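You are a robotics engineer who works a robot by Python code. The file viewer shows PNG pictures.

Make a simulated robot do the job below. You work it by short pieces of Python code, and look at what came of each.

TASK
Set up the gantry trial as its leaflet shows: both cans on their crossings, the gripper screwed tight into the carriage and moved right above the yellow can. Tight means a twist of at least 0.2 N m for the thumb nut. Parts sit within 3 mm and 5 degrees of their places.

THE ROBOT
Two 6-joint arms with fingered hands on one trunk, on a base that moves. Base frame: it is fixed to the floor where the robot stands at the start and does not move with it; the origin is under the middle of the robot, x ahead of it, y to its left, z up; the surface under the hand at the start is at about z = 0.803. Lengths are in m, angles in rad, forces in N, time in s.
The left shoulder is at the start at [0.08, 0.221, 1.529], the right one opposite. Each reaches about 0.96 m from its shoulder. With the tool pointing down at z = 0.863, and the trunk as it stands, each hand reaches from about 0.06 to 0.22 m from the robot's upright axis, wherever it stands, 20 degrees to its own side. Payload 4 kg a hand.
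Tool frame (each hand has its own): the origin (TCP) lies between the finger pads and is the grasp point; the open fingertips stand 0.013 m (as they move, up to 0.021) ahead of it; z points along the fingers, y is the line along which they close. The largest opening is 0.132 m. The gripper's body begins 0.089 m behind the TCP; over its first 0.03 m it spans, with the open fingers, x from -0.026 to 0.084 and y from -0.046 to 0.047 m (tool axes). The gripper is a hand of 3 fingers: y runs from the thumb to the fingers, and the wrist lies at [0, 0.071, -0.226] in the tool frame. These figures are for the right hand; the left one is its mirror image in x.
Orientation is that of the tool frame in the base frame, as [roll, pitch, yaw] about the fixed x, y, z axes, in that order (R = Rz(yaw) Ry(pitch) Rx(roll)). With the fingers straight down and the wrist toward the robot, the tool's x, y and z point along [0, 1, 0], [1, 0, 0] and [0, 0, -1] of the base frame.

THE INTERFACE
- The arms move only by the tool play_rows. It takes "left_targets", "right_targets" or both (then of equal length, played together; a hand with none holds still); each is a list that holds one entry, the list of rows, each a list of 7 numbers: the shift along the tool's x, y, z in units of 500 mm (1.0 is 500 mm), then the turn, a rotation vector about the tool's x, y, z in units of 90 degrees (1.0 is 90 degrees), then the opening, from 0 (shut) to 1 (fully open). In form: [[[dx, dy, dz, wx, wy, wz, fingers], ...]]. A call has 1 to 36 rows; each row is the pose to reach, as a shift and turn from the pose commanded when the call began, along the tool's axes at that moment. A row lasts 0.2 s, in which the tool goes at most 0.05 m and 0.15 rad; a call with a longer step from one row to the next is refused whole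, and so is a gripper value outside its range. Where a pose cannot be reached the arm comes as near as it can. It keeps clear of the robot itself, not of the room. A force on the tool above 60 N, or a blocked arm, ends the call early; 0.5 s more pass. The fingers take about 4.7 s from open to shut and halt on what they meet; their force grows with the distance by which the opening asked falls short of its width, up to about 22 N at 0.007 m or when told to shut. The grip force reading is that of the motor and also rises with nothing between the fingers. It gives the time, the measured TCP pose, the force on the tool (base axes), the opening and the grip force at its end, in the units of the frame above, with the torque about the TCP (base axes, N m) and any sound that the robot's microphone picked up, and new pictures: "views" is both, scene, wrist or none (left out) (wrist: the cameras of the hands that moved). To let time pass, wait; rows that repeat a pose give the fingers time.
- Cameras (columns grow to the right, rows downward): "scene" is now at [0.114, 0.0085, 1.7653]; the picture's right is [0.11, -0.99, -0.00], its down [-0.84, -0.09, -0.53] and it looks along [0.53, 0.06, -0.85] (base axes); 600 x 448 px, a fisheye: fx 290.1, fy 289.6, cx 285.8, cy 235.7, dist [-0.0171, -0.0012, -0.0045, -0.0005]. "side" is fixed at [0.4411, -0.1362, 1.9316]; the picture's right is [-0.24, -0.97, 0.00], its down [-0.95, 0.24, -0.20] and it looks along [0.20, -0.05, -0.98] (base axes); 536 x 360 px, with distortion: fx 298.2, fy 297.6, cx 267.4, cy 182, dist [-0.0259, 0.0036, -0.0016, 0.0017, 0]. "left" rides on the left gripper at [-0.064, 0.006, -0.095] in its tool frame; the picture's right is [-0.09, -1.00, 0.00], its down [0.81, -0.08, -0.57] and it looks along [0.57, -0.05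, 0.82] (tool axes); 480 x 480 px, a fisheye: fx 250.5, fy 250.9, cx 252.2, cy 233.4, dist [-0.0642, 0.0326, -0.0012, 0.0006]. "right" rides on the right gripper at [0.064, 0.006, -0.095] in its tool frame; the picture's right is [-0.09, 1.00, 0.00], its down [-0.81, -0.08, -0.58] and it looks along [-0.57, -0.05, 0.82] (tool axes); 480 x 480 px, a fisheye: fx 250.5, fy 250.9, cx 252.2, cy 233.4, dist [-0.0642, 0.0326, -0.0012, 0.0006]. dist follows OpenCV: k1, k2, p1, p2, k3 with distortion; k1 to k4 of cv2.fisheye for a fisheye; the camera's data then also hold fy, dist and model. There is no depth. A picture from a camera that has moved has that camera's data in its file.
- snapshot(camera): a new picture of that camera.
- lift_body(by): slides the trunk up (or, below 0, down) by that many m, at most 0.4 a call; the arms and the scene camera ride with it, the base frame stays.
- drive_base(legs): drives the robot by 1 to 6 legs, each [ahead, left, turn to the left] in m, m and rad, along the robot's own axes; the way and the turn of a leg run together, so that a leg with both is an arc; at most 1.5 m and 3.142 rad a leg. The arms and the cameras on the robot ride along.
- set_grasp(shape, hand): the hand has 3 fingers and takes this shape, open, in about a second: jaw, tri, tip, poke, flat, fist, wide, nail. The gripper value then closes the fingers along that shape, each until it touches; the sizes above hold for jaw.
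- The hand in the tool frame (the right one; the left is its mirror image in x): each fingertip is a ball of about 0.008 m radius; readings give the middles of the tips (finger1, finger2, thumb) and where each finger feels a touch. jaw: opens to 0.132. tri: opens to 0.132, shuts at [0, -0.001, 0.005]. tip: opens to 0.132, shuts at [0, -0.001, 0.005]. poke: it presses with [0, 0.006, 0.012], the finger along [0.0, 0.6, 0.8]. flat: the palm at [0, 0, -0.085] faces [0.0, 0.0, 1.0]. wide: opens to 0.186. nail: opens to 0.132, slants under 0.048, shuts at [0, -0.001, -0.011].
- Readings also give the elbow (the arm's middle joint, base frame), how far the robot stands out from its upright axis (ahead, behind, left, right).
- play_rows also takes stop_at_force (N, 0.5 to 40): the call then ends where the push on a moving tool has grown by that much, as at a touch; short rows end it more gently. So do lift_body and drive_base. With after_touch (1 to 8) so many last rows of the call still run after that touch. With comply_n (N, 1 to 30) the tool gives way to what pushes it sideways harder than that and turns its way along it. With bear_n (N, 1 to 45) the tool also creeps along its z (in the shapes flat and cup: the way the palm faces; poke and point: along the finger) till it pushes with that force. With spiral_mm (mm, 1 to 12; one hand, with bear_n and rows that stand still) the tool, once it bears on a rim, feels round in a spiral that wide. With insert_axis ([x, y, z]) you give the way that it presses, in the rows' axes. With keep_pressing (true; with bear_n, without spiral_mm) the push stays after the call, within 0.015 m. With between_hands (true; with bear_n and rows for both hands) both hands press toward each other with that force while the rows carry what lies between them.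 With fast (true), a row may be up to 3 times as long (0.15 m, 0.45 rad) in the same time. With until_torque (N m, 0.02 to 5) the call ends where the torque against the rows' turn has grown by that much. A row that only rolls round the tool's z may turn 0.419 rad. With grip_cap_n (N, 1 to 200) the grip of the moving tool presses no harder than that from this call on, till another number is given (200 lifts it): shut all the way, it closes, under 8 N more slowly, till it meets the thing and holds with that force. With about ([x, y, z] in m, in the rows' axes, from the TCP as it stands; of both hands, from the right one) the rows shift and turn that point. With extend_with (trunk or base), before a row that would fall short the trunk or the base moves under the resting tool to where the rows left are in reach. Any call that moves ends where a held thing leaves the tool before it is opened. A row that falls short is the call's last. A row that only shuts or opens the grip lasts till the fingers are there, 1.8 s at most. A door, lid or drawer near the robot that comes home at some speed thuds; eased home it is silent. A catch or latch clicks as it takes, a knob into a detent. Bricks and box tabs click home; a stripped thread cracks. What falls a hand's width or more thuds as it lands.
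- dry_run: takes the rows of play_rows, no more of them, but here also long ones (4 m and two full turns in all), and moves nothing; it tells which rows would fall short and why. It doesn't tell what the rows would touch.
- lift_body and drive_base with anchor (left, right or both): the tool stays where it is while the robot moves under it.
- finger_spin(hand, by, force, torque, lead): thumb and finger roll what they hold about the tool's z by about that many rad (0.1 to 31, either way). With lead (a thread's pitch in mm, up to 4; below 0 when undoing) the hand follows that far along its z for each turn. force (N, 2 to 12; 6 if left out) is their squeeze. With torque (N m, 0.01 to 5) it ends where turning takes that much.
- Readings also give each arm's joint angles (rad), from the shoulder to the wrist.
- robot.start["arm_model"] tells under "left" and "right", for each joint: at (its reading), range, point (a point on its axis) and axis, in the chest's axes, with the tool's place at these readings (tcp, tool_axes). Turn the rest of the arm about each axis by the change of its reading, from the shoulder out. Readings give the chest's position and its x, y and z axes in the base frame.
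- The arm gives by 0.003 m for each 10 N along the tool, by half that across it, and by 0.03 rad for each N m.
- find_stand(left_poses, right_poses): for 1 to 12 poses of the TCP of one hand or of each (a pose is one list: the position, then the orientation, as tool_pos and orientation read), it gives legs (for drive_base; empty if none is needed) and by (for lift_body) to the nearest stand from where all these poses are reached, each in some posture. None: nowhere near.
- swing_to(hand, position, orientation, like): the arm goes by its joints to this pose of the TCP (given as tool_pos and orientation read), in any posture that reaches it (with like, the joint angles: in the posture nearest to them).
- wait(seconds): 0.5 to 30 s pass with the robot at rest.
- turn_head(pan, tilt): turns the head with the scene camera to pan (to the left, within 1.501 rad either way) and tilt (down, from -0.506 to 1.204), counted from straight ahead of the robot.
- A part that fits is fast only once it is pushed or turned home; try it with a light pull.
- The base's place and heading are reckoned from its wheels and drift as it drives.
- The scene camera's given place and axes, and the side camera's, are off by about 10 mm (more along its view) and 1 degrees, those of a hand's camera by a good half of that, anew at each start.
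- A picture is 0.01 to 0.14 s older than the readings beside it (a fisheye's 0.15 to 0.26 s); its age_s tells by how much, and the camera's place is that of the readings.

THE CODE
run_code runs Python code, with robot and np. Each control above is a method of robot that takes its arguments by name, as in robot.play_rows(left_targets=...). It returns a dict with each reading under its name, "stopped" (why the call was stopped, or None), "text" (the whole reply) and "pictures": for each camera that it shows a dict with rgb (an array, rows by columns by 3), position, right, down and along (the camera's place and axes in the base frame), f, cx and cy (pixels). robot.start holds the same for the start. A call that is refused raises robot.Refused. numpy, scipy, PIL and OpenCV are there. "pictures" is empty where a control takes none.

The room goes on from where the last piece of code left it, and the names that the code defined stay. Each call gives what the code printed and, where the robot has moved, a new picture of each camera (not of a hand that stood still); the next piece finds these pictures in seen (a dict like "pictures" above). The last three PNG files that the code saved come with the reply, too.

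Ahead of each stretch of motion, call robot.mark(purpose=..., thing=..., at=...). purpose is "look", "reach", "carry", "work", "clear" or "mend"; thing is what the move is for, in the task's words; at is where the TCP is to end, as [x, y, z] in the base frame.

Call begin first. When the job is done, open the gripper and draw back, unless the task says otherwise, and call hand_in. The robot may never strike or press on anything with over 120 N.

Request:
begin()

```text
The code runs in /workdir/runs/start0.
time_s: 0.0
left_tool_pos: [0.7282, 0.2218, 0.9986]
left_orientation: [2.641, -0.001, 1.572]
left_ft_force: [-0.3, 0.1, -0.1]
left_moment: [-0.03, -0.05, 0.02]
left_width: 0.1319
left_grip_force: 0.1
left_shape: jaw
left_fingertips: [[-0.0123, 0.0739, 0.0055], [0.0114, 0.0737, 0.0048], [0.0002, -0.0747, 0.0042]]
left_joint angles: [0.0, 0.639, 0.0, 0.991, 0.0, -1.826, 0.0]
left_elbow: [0.3346, 0.2212, 1.2509]
right_tool_pos: [0.6572, -0.1835, 0.9843]
right_orientation: [-3.14, 0.0, 1.569]
right_ft_force: [0.0, 0.0, 0.2]
right_moment: [-0.02, -0.03, 0.0]
right_width: 0.1315
right_grip_force: 0.1
right_shape: jaw
right_fingertips: [[0.0124, 0.0749, 0.0048], [-0.012, 0.0739, 0.0047], [-0.0002, -0.0751, 0.004]]
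right_joint angles: [-0.058, 0.922, 0.0, 0.405, 0.04, -2.023, 0.063]
right_elbow: [0.4001, -0.2042, 1.335]
trunk travel left (down, up): [-0.781, 0.059]
robot x, y, heading: [-0.0007, -0.0001, -0.002]
stands out: [0.807, 0.29, 0.293, 0.296]
chest position: [0.0068, -0.0005, 1.5278]
chest axes: [[1.0, 0.0, -0.0039], [0.0, 1.0, -0.0001], [0.0039, 0.0001, 1.0]]
head pan, tilt: [0.108, 1.004]
at 0 s; pictures: scene, right, left, side
```

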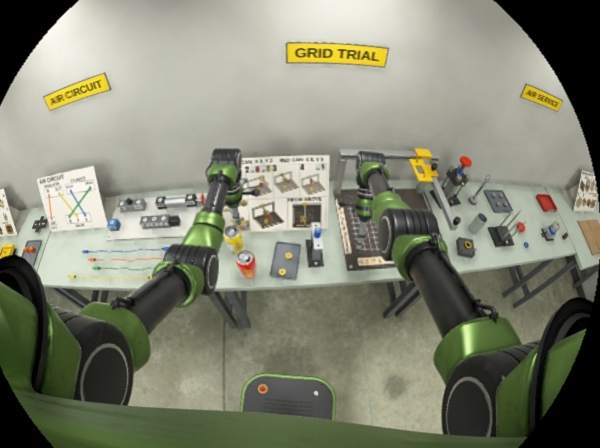

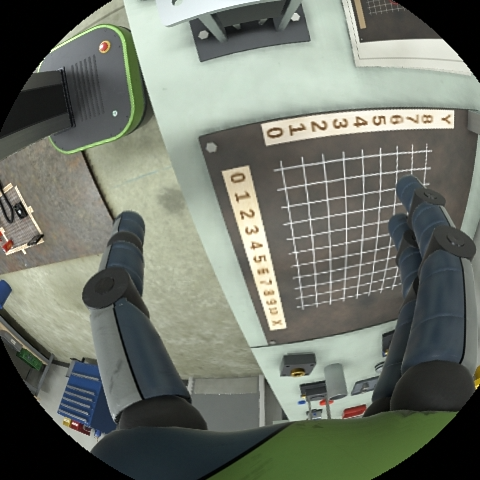

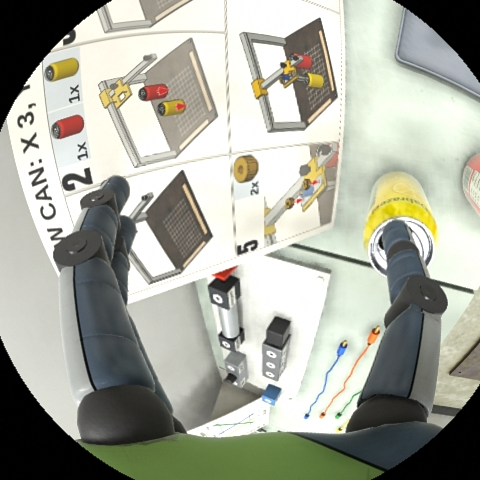

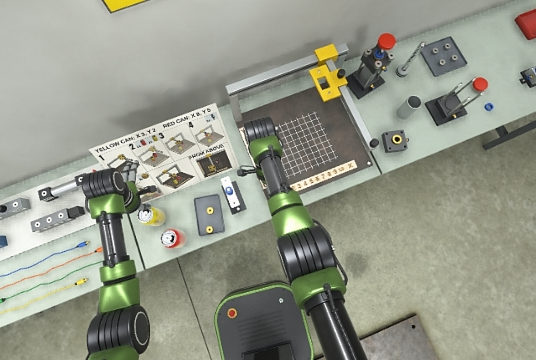

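```python
from PIL import Image
import cv2, json
print(robot.start.keys())
for k,v in robot.start['pictures'].items():
    print(k,{a:(b if a!='rgb' else b.shape) for a,b in v.items()})
print(robot.start['arm_model'])
def crop(p,box,s,name,rot=0):
    im=Image.fromarray(p['rgb'] if isinstance(p,dict) else p).crop(box)
    im=im.resize((int(im.width*s),int(im.height*s)),Image.LANCZOS)
    if rot: im=im.rotate(rot,expand=True)
    im.save(name)
P=robot.start['pictures']
crop(P['side'],(80,90,260,260),6,'a.png')
crop(P['scene'],(200,135,460,295),5,'b.png')
crop(P['left'],(0,0,480,480),2.4,'c.png',-90)
```

```text
dict_keys(['stopped', 'text', 'time_s', 'left_tool_pos', 'left_orientation', 'left_ft_force', 'left_moment', 'left_width', 'left_grip_force', 'left_shape', 'left_fingertips', 'left_joint angles', 'left_elbow', 'right_tool_pos', 'right_orientation', 'right_ft_force', 'right_moment', 'right_width', 'right_grip_force', 'right_shape', 'right_fingertips', 'right_joint angles', 'right_elbow', 'trunk travel left (down, up)', 'robot x, y, heading', 'stands out', 'chest position', 'chest axes', 'head pan, tilt', 'pictures', 'arm_model'])
scene {'position': array([0.114 , 0.0085, 1.7653]), 'right': array([ 1.073e-01, -9.942e-01, -3.000e-04]), 'down': array([-0.8406, -0.0906, -0.5341]), 'along': array([ 0.531 ,  0.0576, -0.8454]), 'f': 290.1, 'cx': 285.8, 'cy': 235.7, 'fy': 289.6, 'dist': array([-0.0171, -0.0012, -0.0045, -0.0005]), 'model': 'fisheye', 'age_s': 0.222, 'rgb': (448, 600, 3)}
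right {'position': array([ 0.6623, -0.1206,  1.0811]), 'right': array([ 0.9955, -0.0946, -0.0026]), 'down': array([-0.076 , -0.8146,  0.575 ]), 'along': array([-0.0565, -0.5722, -0.8182]), 'f': 250.5, 'cx': 252.2, 'cy': 233.4, 'fy': 250.9, 'dist': array([-0.0642,  0.0326, -0.0012,  0.0006]), 'model': 'fisheye', 'age_s': 0.207, 'rgb': (480, 480, 3)}
left {'position': array([0.6859, 0.1572, 1.0837]), 'right': array([-0.8736, -0.0947, -0.4774]), 'down': array([-0.344 ,  0.8138,  0.4683]), 'along': array([ 0.3442,  0.5734, -0.7435]), 'f': 250.5, 'cx': 252.2, 'cy': 233.4, 'fy': 250.9, 'dist': array([-0.0642,  0.0326, -0.0012,  0.0006]), 'model': 'fisheye', 'age_s': 0.21, 'rgb': (480, 480, 3)}
side {'position': array([ 0.4411, -0.1362,  1.9316]), 'right': array([-0.2448, -0.9696,  0.    ]), 'down': array([-0.9492,  0.2397, -0.2041]), 'along': array([ 0.1979, -0.05  , -0.979 ]), 'f': 298.2, 'cx': 267.4, 'cy': 182.0, 'fy': 297.6, 'dist': array([-0.0259,  0.0036, -0.0016,  0.0017,  0.    ]), 'model': 'radial', 'age_s': 0.035, 'rgb': (360, 536, 3)}
{'left': {'at': [0.00017, 0.63879, 0.0, 0.99135, 0.00017, -1.82544, 0.00087], 'range': [[-1.8675, 1.8675], [-1.15192, 2.16421], [0.0, 0.0], [0.03491, 2.56563], [-2.86234, 2.86234], [-2.00713, 2.00713], [-3.00197, 3.00197]], 'point': [[0.0737, 0.2206, 0.1041], [0.0741, 0.2207, 0.0005], [0.1415, 0.2207, -0.0896], [0.3292, 0.2207, -0.277], [0.4408, 0.2207, -0.308], [0.6729, 0.2207, -0.2933], [0.6596, 0.2207, -0.362]], 'axis': [[-0.0039, -0.0001, 1.0], [0.0001, -1.0, -0.0001], [0.0, 0.0, 0.0], [0.0001, -1.0, -0.0001], [-0.998, -0.0001, -0.0632], [0.0001, -1.0, 0.0], [0.1903, 0.0001, 0.9817]], 'slides': [False, False, False, False, False, False, False], 'tcp': [0.7206, 0.2208, -0.5248], 'tool_axes': [[-0.0009, 1.0, 0.0001], [0.8744, 0.0007,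 0.4853], [0.4853, 0.0006, -0.8744]]}, 'right': {'at': [-0.05742, 0.92241, 0.0, 0.40561, 0.04084, -2.02266, 0.06196], 'range': [[-1.8675, 1.8675], [-1.15192, 2.16421], [0.0, 0.0], [0.03491, 2.56563], [-2.86234, 2.86234], [-2.00713, 2.00713], [-3.00197, 3.00197]], 'point': [[0.0737, -0.221, 0.104], [0.0741, -0.221, 0.0004], [0.1639, -0.2159, -0.0672], [0.3961, -0.2025, -0.1946], [0.4933, -0.197, -0.2574], [0.7189, -0.184, -0.3124], [0.6742, -0.184, -0.3663]], 'axis': [[0.0039, 0.0001, -1.0], [0.0573, -0.9984, 0.0001], [0.0, 0.0, 0.0], [0.0573, -0.9984, 0.0001], [0.97, 0.0557, -0.2367], [0.0476, -0.9981, -0.0396], [-0.6382, 0.0001, -0.7699]], 'slides': [False, False, False, False, False, False, False], 'tcp': [0.6495, -0.184, -0.5385], 'tool_axes': [[0.0, 1.0, 0.0001], [1.0, 0.0, 0.006], [0.006, 0.0001, -1.0]]}}
at 0 s; pictures: a.png, b.png, c.png
```

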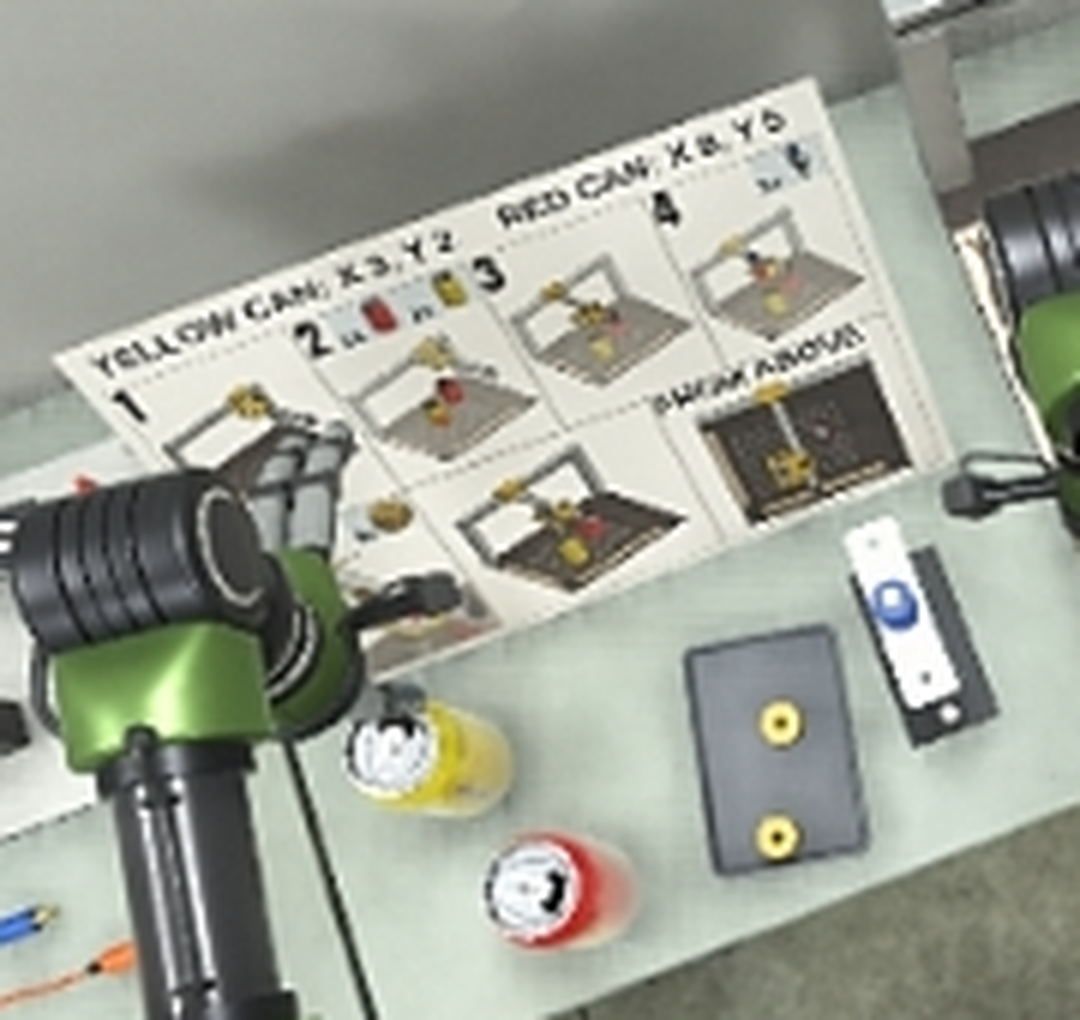

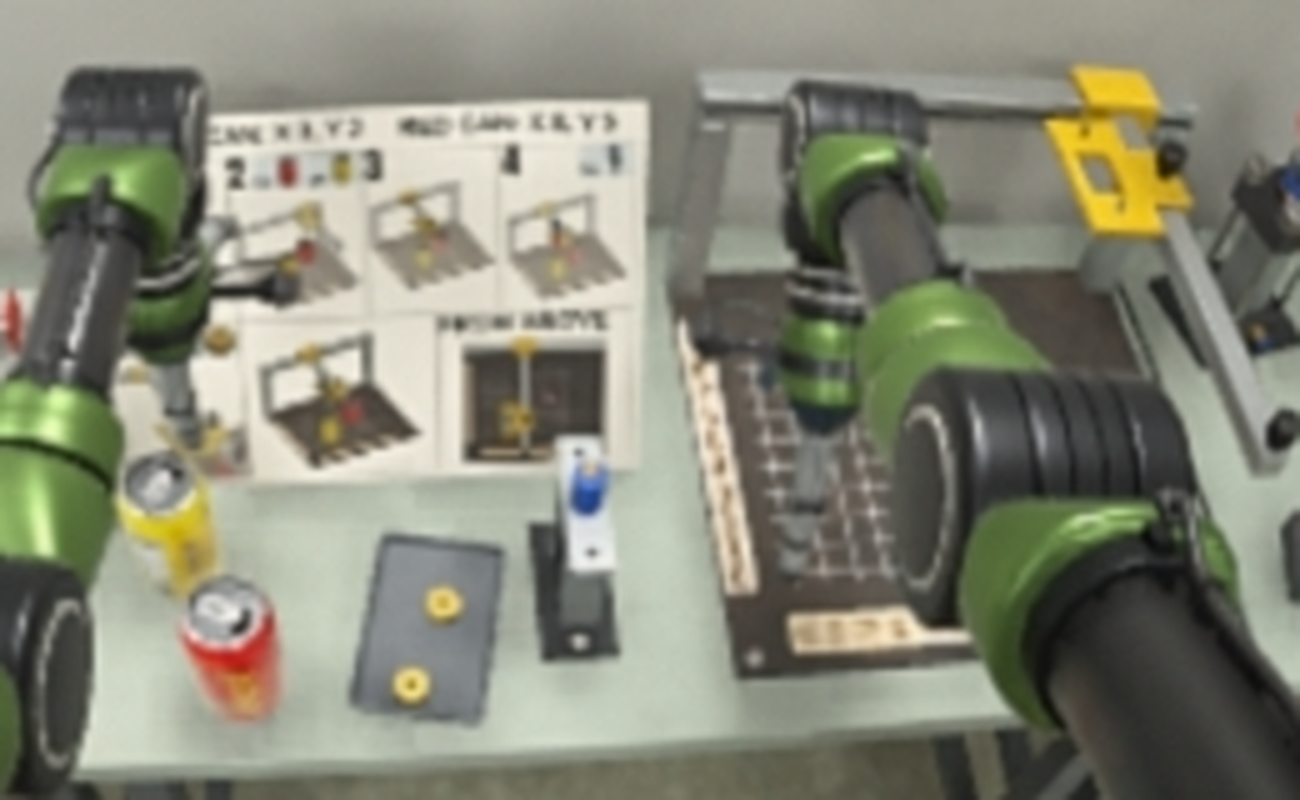

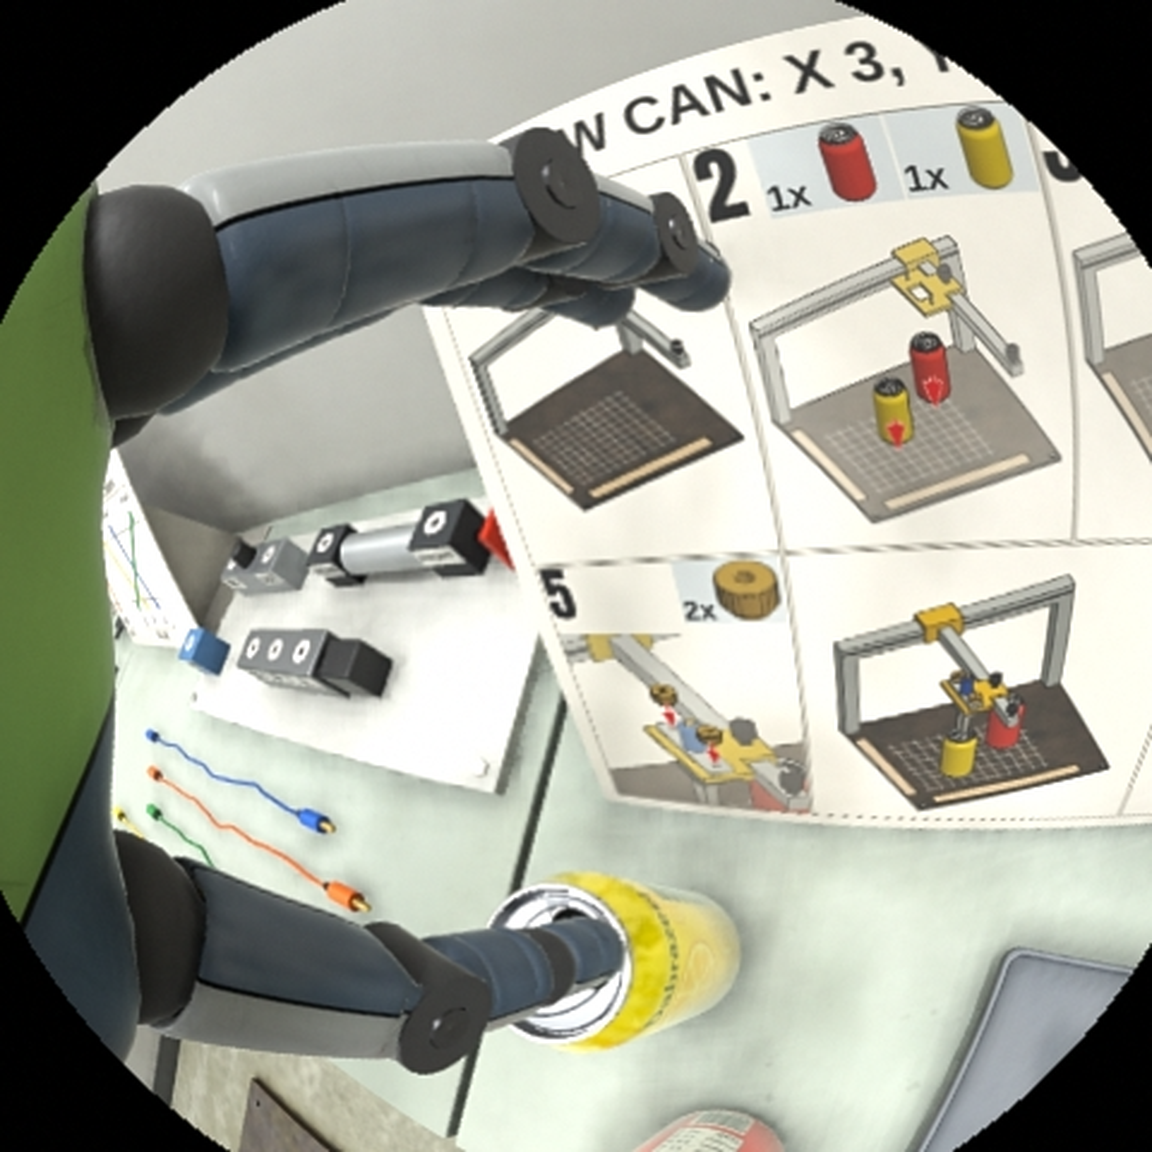

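```python
from scipy.spatial.transform import Rotation as Rot, Slerp
from scipy.optimize import least_squares
np.set_printoptions(precision=4,suppress=True,linewidth=150)
def camR(p): 
    M=np.array([p['right'],p['down'],p['along']]).T
    u,_,vt=np.linalg.svd(M); return u@vt
def Kmat(p): return np.array([[p['f'],0,p['cx']],[0,p['fy'],p['cy']],[0,0,1.]])
def projc(p,Xc):
    Xc=np.atleast_2d(Xc).astype(float); d=p['dist']
    if p['model']=='fisheye':
        r=np.hypot(Xc[:,0],Xc[:,1]); th=np.arctan2(r,Xc[:,2])
        td=th*(1+d[0]*th**2+d[1]*th**4+d[2]*th**6+d[3]*th**8)
        s=td/np.maximum(r,1e-12)
        return np.c_[p['f']*Xc[:,0]*s+p['cx'],p['fy']*Xc[:,1]*s+p['cy']]
    x=Xc[:,0]/Xc[:,2];y=Xc[:,1]/Xc[:,2];r2=x*x+y*y
    k=1+d[0]*r2+d[1]*r2**2+d[4]*r2**3
    xd=x*k+2*d[2]*x*y+d[3]*(r2+2*x*x); yd=y*k+d[2]*(r2+2*y*y)+2*d[3]*x*y
    return np.c_[p['f']*xd+p['cx'],p['fy']*yd+p['cy']]
def proj(p,X): return projc(p,(np.atleast_2d(X)-p['position'])@camR(p))
def rayc(p,uv):
    uv=np.atleast_2d(uv).astype(float); d=p['dist']
    if p['model']=='fisheye':
        x=(uv[:,0]-p['cx'])/p['f'];y=(uv[:,1]-p['cy'])/p['fy'];td=np.hypot(x,y);th=td.copy()
        for _ in range(20):
            f=th*(1+d[0]*th**2+d[1]*th**4+d[2]*th**6+d[3]*th**8)-td
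            g=1+3*d[0]*th**2+5*d[1]*th**4+7*d[2]*th**6+9*d[3]*th**8
            th-=f/g
        s=np.sin(th)/np.maximum(td,1e-12)
        return np.c_[x*s,y*s,np.cos(th)]
    n=cv2.undistortPoints(uv.reshape(-1,1,2),Kmat(p),np.array(d)).reshape(-1,2)
    v=np.c_[n,np.ones(len(n))]; return v/np.linalg.norm(v,axis=1)[:,None]
def ray(p,uv): return rayc(p,uv)@camR(p).T
def onz(p,uv,z):
    r=ray(p,uv); return p['position']+r*((z-p['position'][2])/r[:,2])[:,None]
def tri(obs):
    A=np.zeros((3,3));b=np.zeros(3)
    for p,uv in obs:
        r=ray(p,uv)[0];M=np.eye(3)-np.outer(r,r);A+=M;b+=M@p['position']
    X=np.linalg.solve(A,b)
    return X,[np.round(proj(p,X)[0]-uv,1).tolist() for p,uv in obs]
def snap(cam,n=4):
    ps=[robot.snapshot(camera=cam)['pictures'][cam] for _ in range(n)]
    p=dict(ps[-1]); p['rgb']=np.mean([q['rgb'].astype(float) for q in ps],0).round().astype(np.uint8); return p
from PIL import ImageDraw
def zoom(p,box,s,name,pts=None,step=10):
    a=p['rgb'] if isinstance(p,dict) else p
    im=Image.fromarray(a).crop(box); im=im.resize((int(im.width*s),int(im.height*s)),Image.BICUBIC)
    d=ImageDraw.Draw(im)
    for x in range((box[0]//step+1)*step,box[2],step):
        X=(x-box[0]+.5)*s; d.line([X,0,X,8],fill=(255,0,255)); d.text((X-8,9),str(x),fill=(255,0,255))
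    for y in range((box[1]//step+1)*step,box[3],step):
        Y=(y-box[1]+.5)*s; d.line([0,Y,8,Y],fill=(255,0,255)); d.text((10,Y-5),str(y),fill=(255,0,255))
    if pts is not None:
        for u,v in np.atleast_2d(pts):
            X=(u-box[0]+.5)*s;Y=(v-box[1]+.5)*s; d.ellipse([X-1.5,Y-1.5,X+1.5,Y+1.5],fill=(255,0,255))
    im.save(name)
r=robot.snapshot(camera='side'); print(r.keys(), r['text'][:300])
S0={c:snap(c,6) for c in ['scene','side','left','right']}
zoom(S0['side'],(215,30,415,210),5.5,'a.png')
zoom(S0['scene'],(325,135,485,280),7,'b.png')
zoom(S0['right'],(130,0,480,360),3,'c.png',step=20)
```

```text
dict_keys(['stopped', 'text', 'taken', 'pictures']) taken
at 0 s; pictures: a.png, b.png, c.png
```

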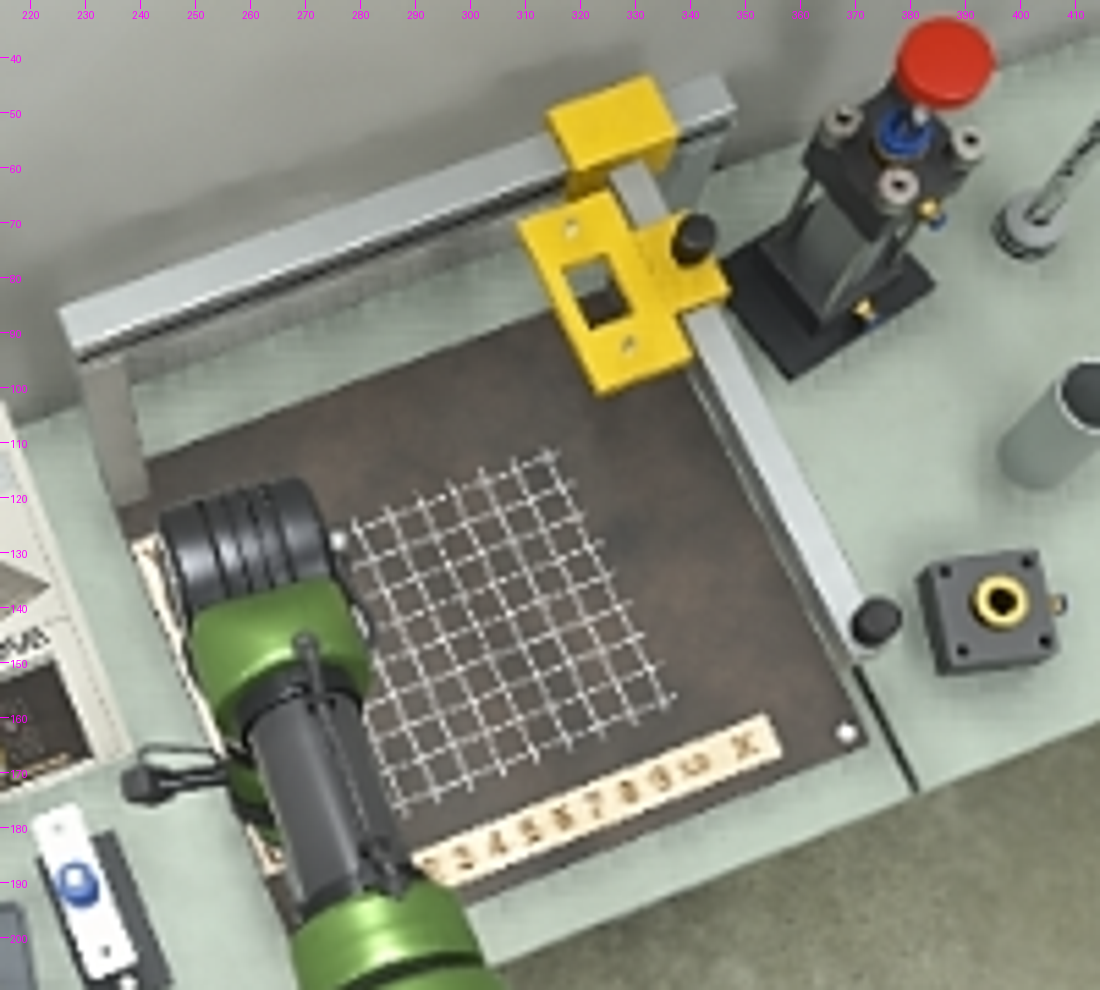

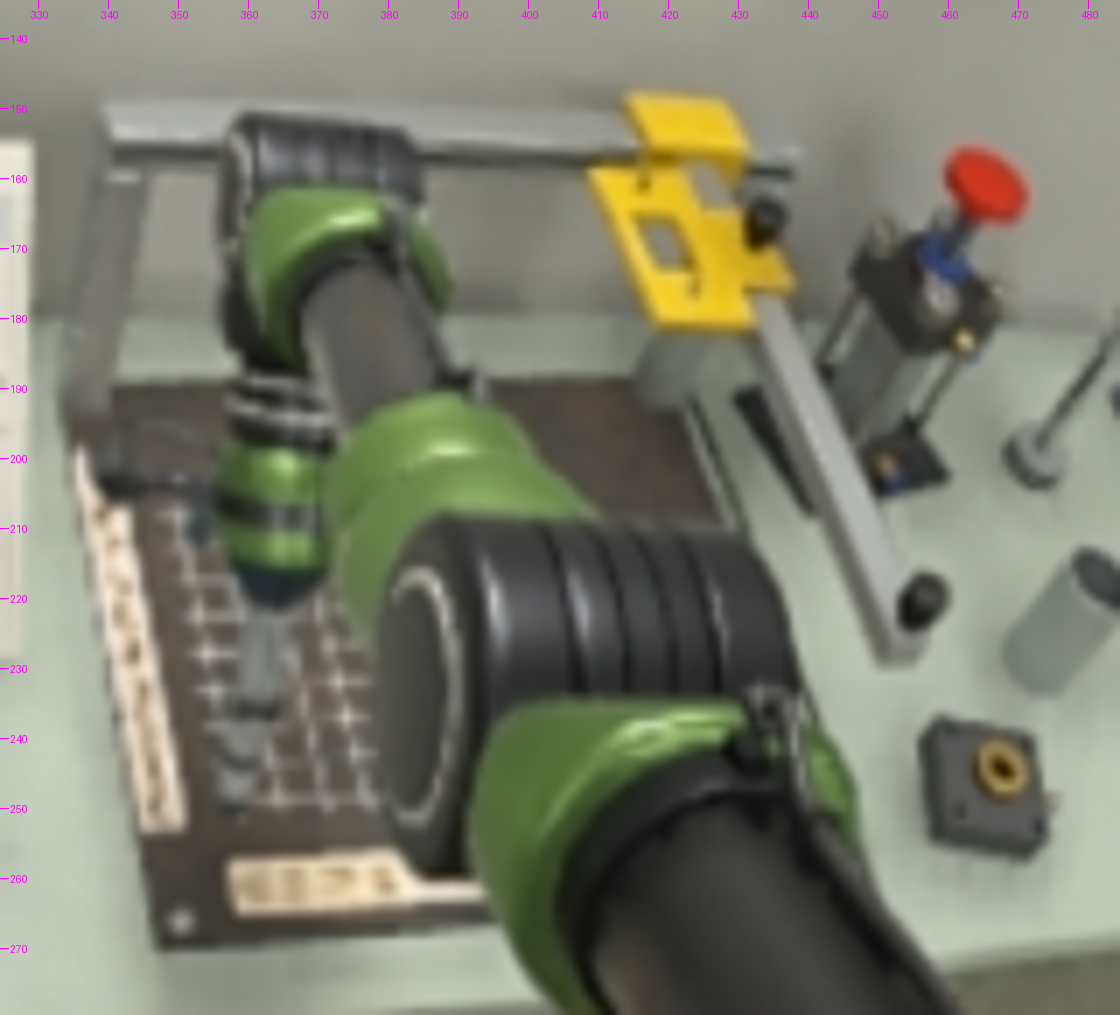

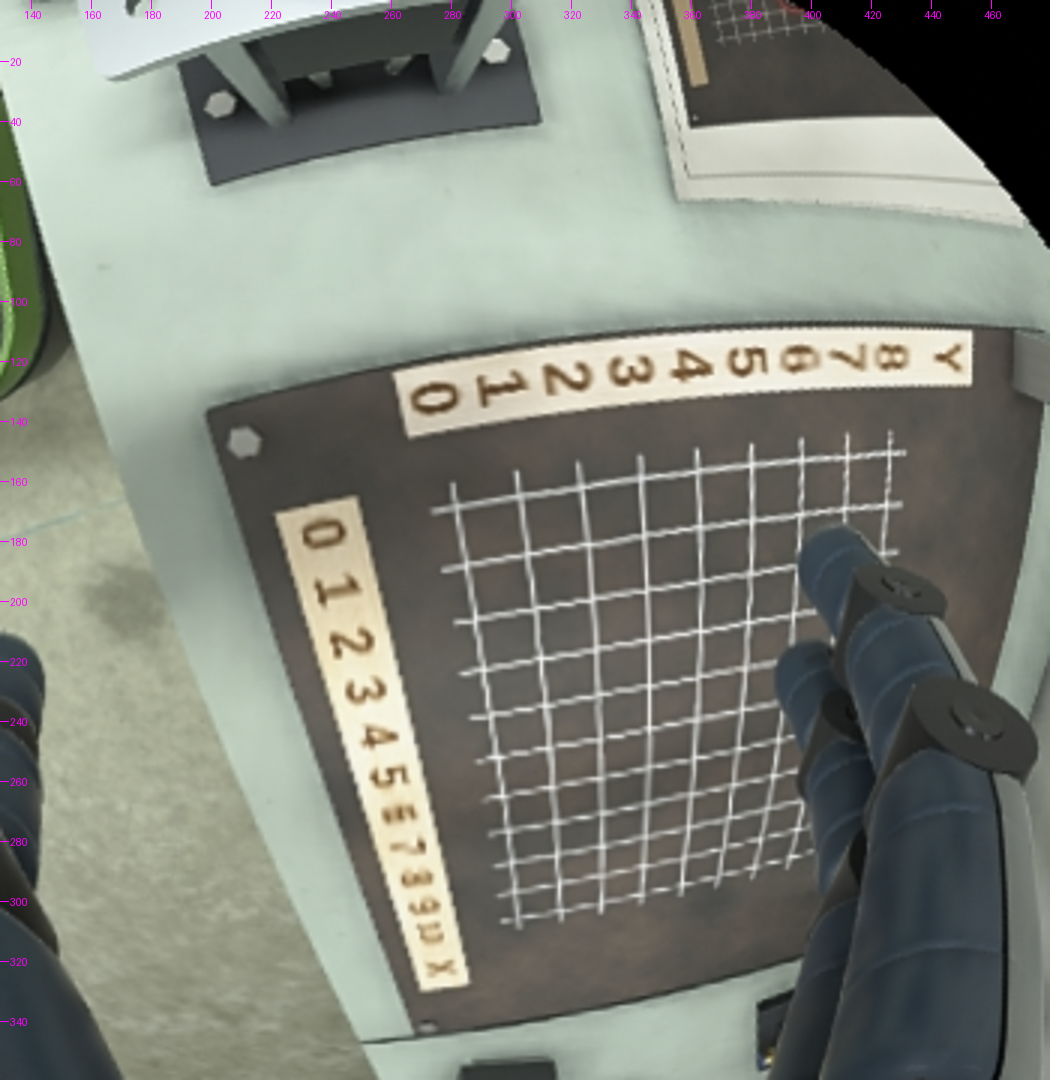

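```python
def zc(box,s,X,Y): return np.array([X/s+box[0]-.5,Y/s+box[1]-.5])
bs=(215,30,415,210);bc=(325,135,485,280);br=(130,0,480,360)
sd=lambda X,Y:(S0['side'],zc(bs,5.5,X,Y)); sc=lambda X,Y:(S0['scene'],zc(bc,7,X,Y)); rr=lambda X,Y:(S0['right'],zc(br,3,X,Y))
for n,o in dict(knobX=[sd(877,620),sc(926,596)],knobY=[sd(695,234),sc(767,215)],
   plFL=[sd(602,394),sc(655,322)],plBL=[sd(517,223),sc(587,167)],plFR=[sd(692,358),sc(754,322)],
   beamL=[sd(58,310),sc(103,101)],sliderBL=[sd(546,108),sc(623,94)],sliderBR=[sd(650,74),sc(728,99)],
   g10_0=[sd(668,698),rr(518,918)],boltR=[sd(846,732),rr(428,1027)],boltL=[sc(182,921),rr(244,441)],cornerFL=[sc(158,948),rr(206,410)],
   g2_0=[sd(402,806),rr(474,621),sc(325,799)]).items():
    print(n,*tri(o))
g={(0,0):(457,508),(0,8):(889,453),(10,0):(518,918),(10,7):(790,857),(2,0):(474,621)}
for k,v in g.items(): print(k,onz(*rr(*v),0.803))
zoom(S0['side'],(125,165,255,255),8,'a.png')
zoom(S0['scene'],(215,210,335,290),9,'b.png')
zoom(S0['side'],(150,98,240,185),12,'c.png')
```

```text
knobX [ 0.6532 -0.5031  1.0961] [[-3.5, -0.4], [2.7, 0.9]]
knobY [ 0.894  -0.4713  1.102 ] [[-4.1, -0.3], [3.1, 1.0]]
plFL [ 0.8256 -0.4005  1.0749] [[-4.5, -0.3], [3.6, 1.2]]
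plBL [ 0.9427 -0.3843  1.0721] [[-4.3, -0.3], [3.3, 1.2]]
plFR [ 0.8309 -0.4555  1.0816] [[-4.0, -0.3], [3.1, 1.0]]
beamL [ 0.9662 -0.114   1.0515] [[-3.9, -0.4], [3.0, 1.3]]
sliderBL [ 1.0091 -0.4195  1.0762] [[-4.5, -0.3], [3.3, 1.1]]
sliderBR [ 1.0076 -0.4816  1.0884] [[-4.1, -0.2], [3.0, 1.0]]
g10_0 [ 0.711  -0.4821  0.8011] [[-0.4, -1.8], [-4.0, -0.4]]
boltR [ 0.6532 -0.5964  0.8076] [[-0.1, -1.6], [-2.9, -0.6]]
boltL [ 0.6083 -0.1848  0.8078] [[1.0, -0.1], [-0.6, -3.1]]
cornerFL [ 0.5942 -0.1724  0.8007] [[0.8, -0.0], [-0.3, -2.5]]
g2_0 [ 0.6823 -0.2683  0.8164] [[-2.2, -2.6], [-6.7, -0.8], [1.7, 1.0]]
(0, 0) [[ 0.6867 -0.2257  0.803 ]]
(0, 8) [[ 0.8917 -0.1998  0.803 ]]
(10, 0) [[ 0.7181 -0.482   0.803 ]]
(10, 7) [[ 0.8983 -0.4597  0.803 ]]
(2, 0) [[ 0.6919 -0.2776  0.803 ]]
at 0 s; pictures: a.png, b.png, c.png
```

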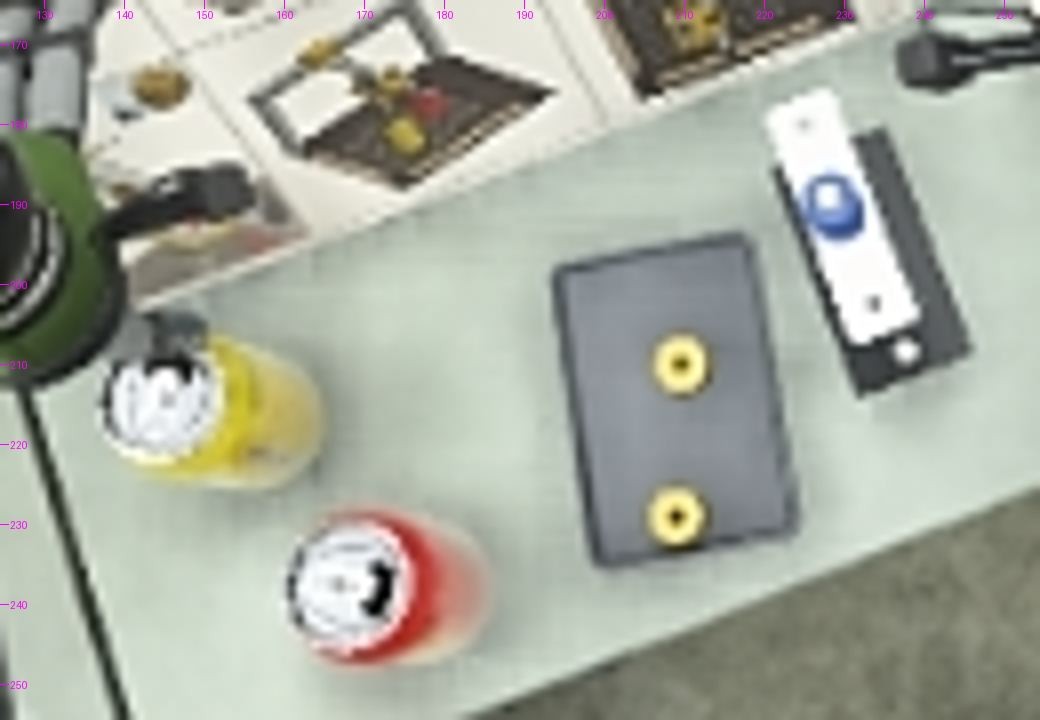

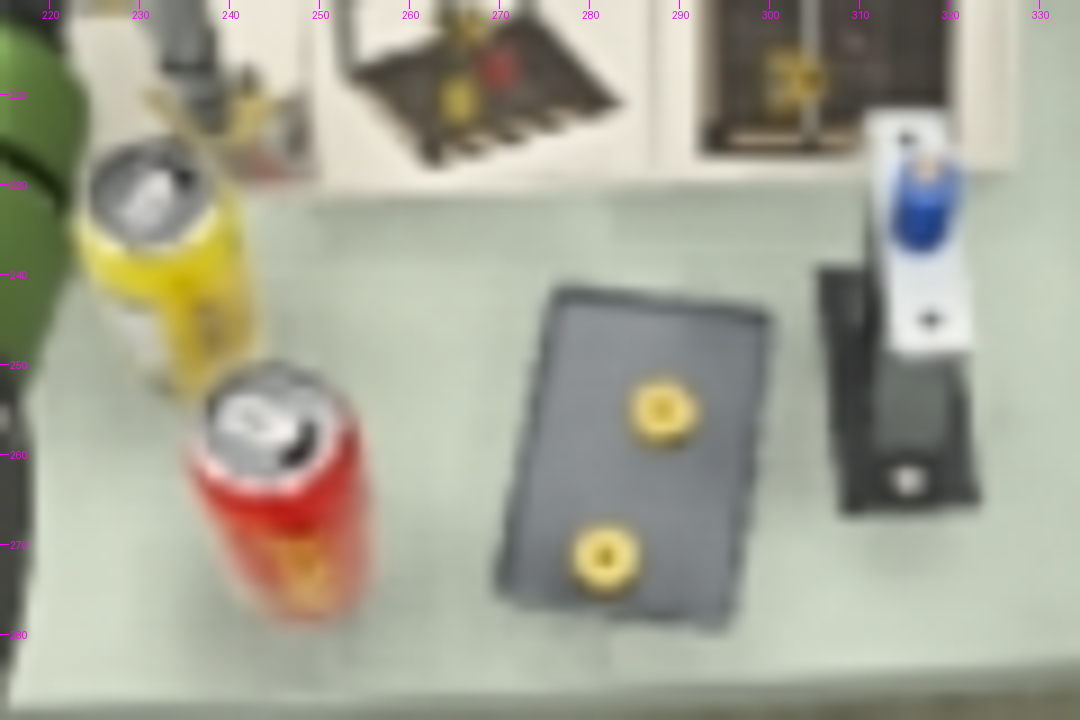

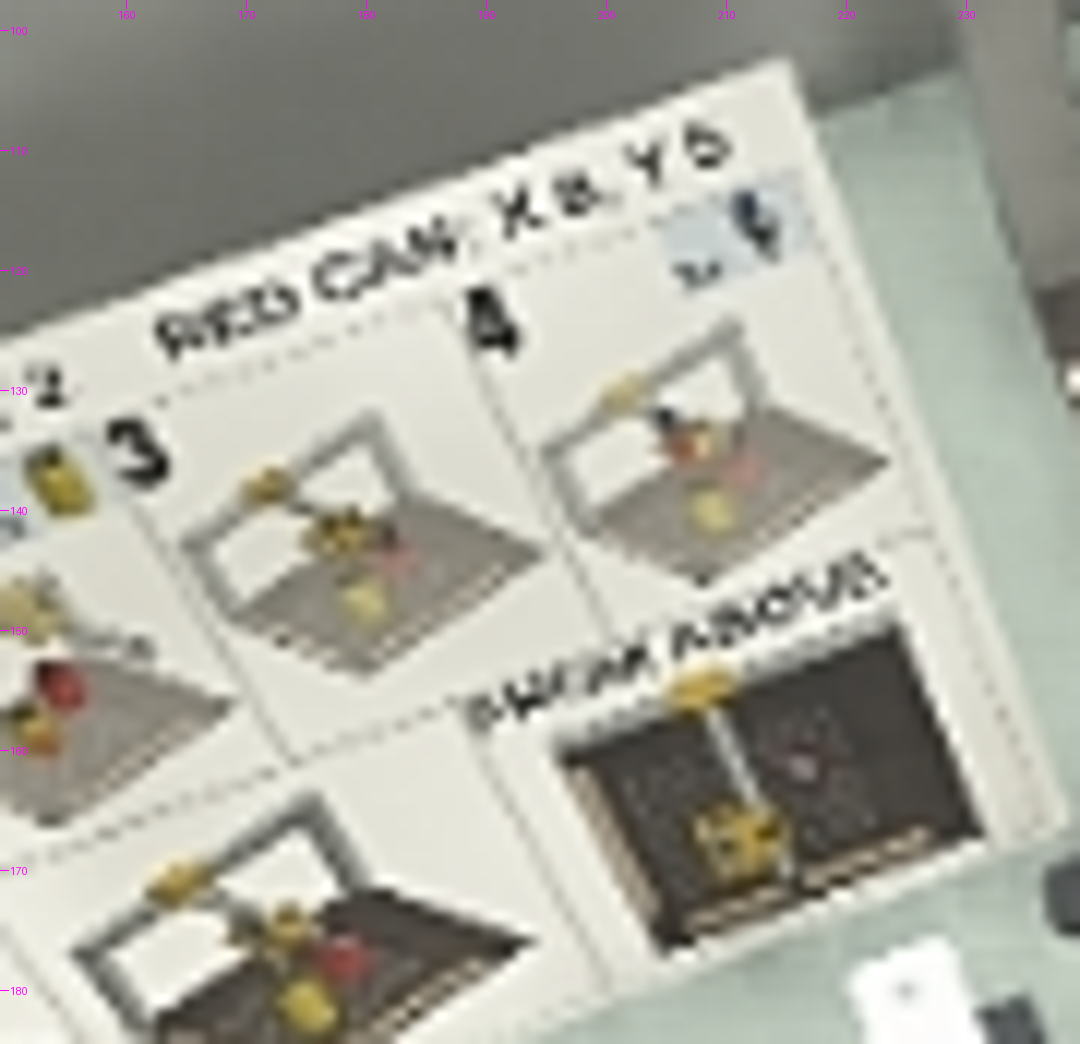

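```python
from scipy.ndimage import map_coordinates
def bpt(B,i,j,h=0.):
    # B: x,y,z,yaw(of grid Y axis),pitch
    i=np.asarray(i,float);j=np.asarray(j,float)
    ey=np.array([np.cos(B[3]),np.sin(B[3]),0]);ex=np.array([np.sin(B[3]),-np.cos(B[3]),0])
    return np.array(B[:3])+i[...,None]*B[4]*ex+j[...,None]*B[4]*ey+np.array([0,0,1.])*np.asarray(h)[...,None]
def sample(p,X,gray=True,order=1):
    uv=proj(p,X.reshape(-1,3)); a=p['rgb'].astype(float)
    if gray: return map_coordinates(a.min(2),[uv[:,1],uv[:,0]],order=order,cval=0).reshape(X.shape[:-1])
    return np.stack([map_coordinates(a[...,c],[uv[:,1],uv[:,0]],order=order,cval=0) for c in range(3)],-1).reshape(X.shape).clip(0,255).astype(np.uint8)
def crossings(p,B,thr=18):
    out={}
    t=np.linspace(-.45,.45,37)
    I,J=np.meshgrid(t,t,indexing='ij')
    g=p['rgb'].astype(float).min(2)
    for i in range(11):
        for j in range(9):
            di=dj=0;ok=True
            for it in range(3):
                uv=proj(p,bpt(B,I+i+di,J+j+dj).reshape(-1,3))
                a=map_coordinates(g,[uv[:,1],uv[:,0]],order=1,cval=0).reshape(I.shape)
                res=[]
                for A in (a,a.T):
                    cs=[]
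                    for m in ((t>0.12)&(t<0.33),(t<-0.12)&(t>-0.33)):
                        pr=A[:,m].mean(1);lo=np.percentile(pr,20);hi=pr.max()
                        if hi-lo<thr or lo<35 or lo>135: ok=False
                        w=np.clip(pr-(lo+0.35*(hi-lo)),0,None)+1e-9;c=(w*t).sum()/w.sum();cs.append(c)
                        if it==2 and np.sqrt((w*(t-c)**2).sum()/w.sum())>0.12: ok=False
                    if it==2 and abs(cs[0]-cs[1])>0.08: ok=False
                    res.append(np.mean(cs))
                di+=res[0];dj+=res[1]
                if it<2: ok=True
            if ok and abs(di)<.45 and abs(dj)<.45: out[(i,j)]=proj(p,bpt(B,i+di,j+dj))[0]
    return out
def adj(p,d):
    q=dict(p);R=Rot.from_rotvec(d[3:]).as_matrix()@camR(p);q['position']=p['position']+d[:3]
    q['right'],q['down'],q['along']=R.T;return q
def pnp(p,X,uv,sp=0.02,sr=0.03):
    f=lambda d:np.r_[(proj(adj(p,d),X)-uv).ravel()/0.5,d[:3]/sp,d[3:]/sr]
    s=least_squares(f,np.zeros(6),loss='soft_l1',x_scale=0.01);return adj(p,s.x),s.x,np.sqrt(np.mean((s.fun[:-6]*.5)**2))
B=np.array([0.686,-0.223,0.811,0.123,0.025])
ks=np.array(list(g.keys()));q,d,e=pnp(S0['right'],bpt(B,ks[:,0],ks[:,1]),np.array([rr(*v)[1] for v in g.values()]))
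def gridfit(p,B,q=None,n=2):
    q=q or p
    for _ in range(n):
        c=crossings(q,B);ks=np.array(list(c.keys()));q,d,e=pnp(p,bpt(B,ks[:,0],ks[:,1]),np.array(list(c.values())))
    c={k:v for k,v in c.items() if np.linalg.norm(proj(q,bpt(B,k[0],k[1]))[0]-v)<1.0}
    print(len(c),d,e);return q,c
qr,cr=gridfit(S0['right'],B,q)
gs={(10,0):(668,698),(2,0):(402,806),(10,8):(549,456),(4,8):(356,530)}
ks=np.array(list(gs.keys()));q,d,e=pnp(S0['side'],bpt(B,ks[:,0],ks[:,1]),np.array([sd(*v)[1] for v in gs.values()]));print(d,e)
qs,cs=gridfit(S0['side'],B,q)
zoom(S0['right'],(260,130,450,320),5,'a.png',list(cr.values()))
zoom(S0['side'],(265,100,355,190),10,'b.png',list(cs.values()))
zoom(S0['left'],(300,0,480,300),4,'c.png')
```

```text
80 [ 0.0019 -0.0009 -0.0011  0.0002  0.0044 -0.0018] 0.14306540820211183
[ 0.0071 -0.0047 -0.0218  0.0087 -0.0182 -0.0194] 0.1667321738795916
68 [ 0.01    0.0004 -0.007   0.0035 -0.0104 -0.012 ] 0.09854649621055153
at 0 s; pictures: a.png, b.png, c.png
```

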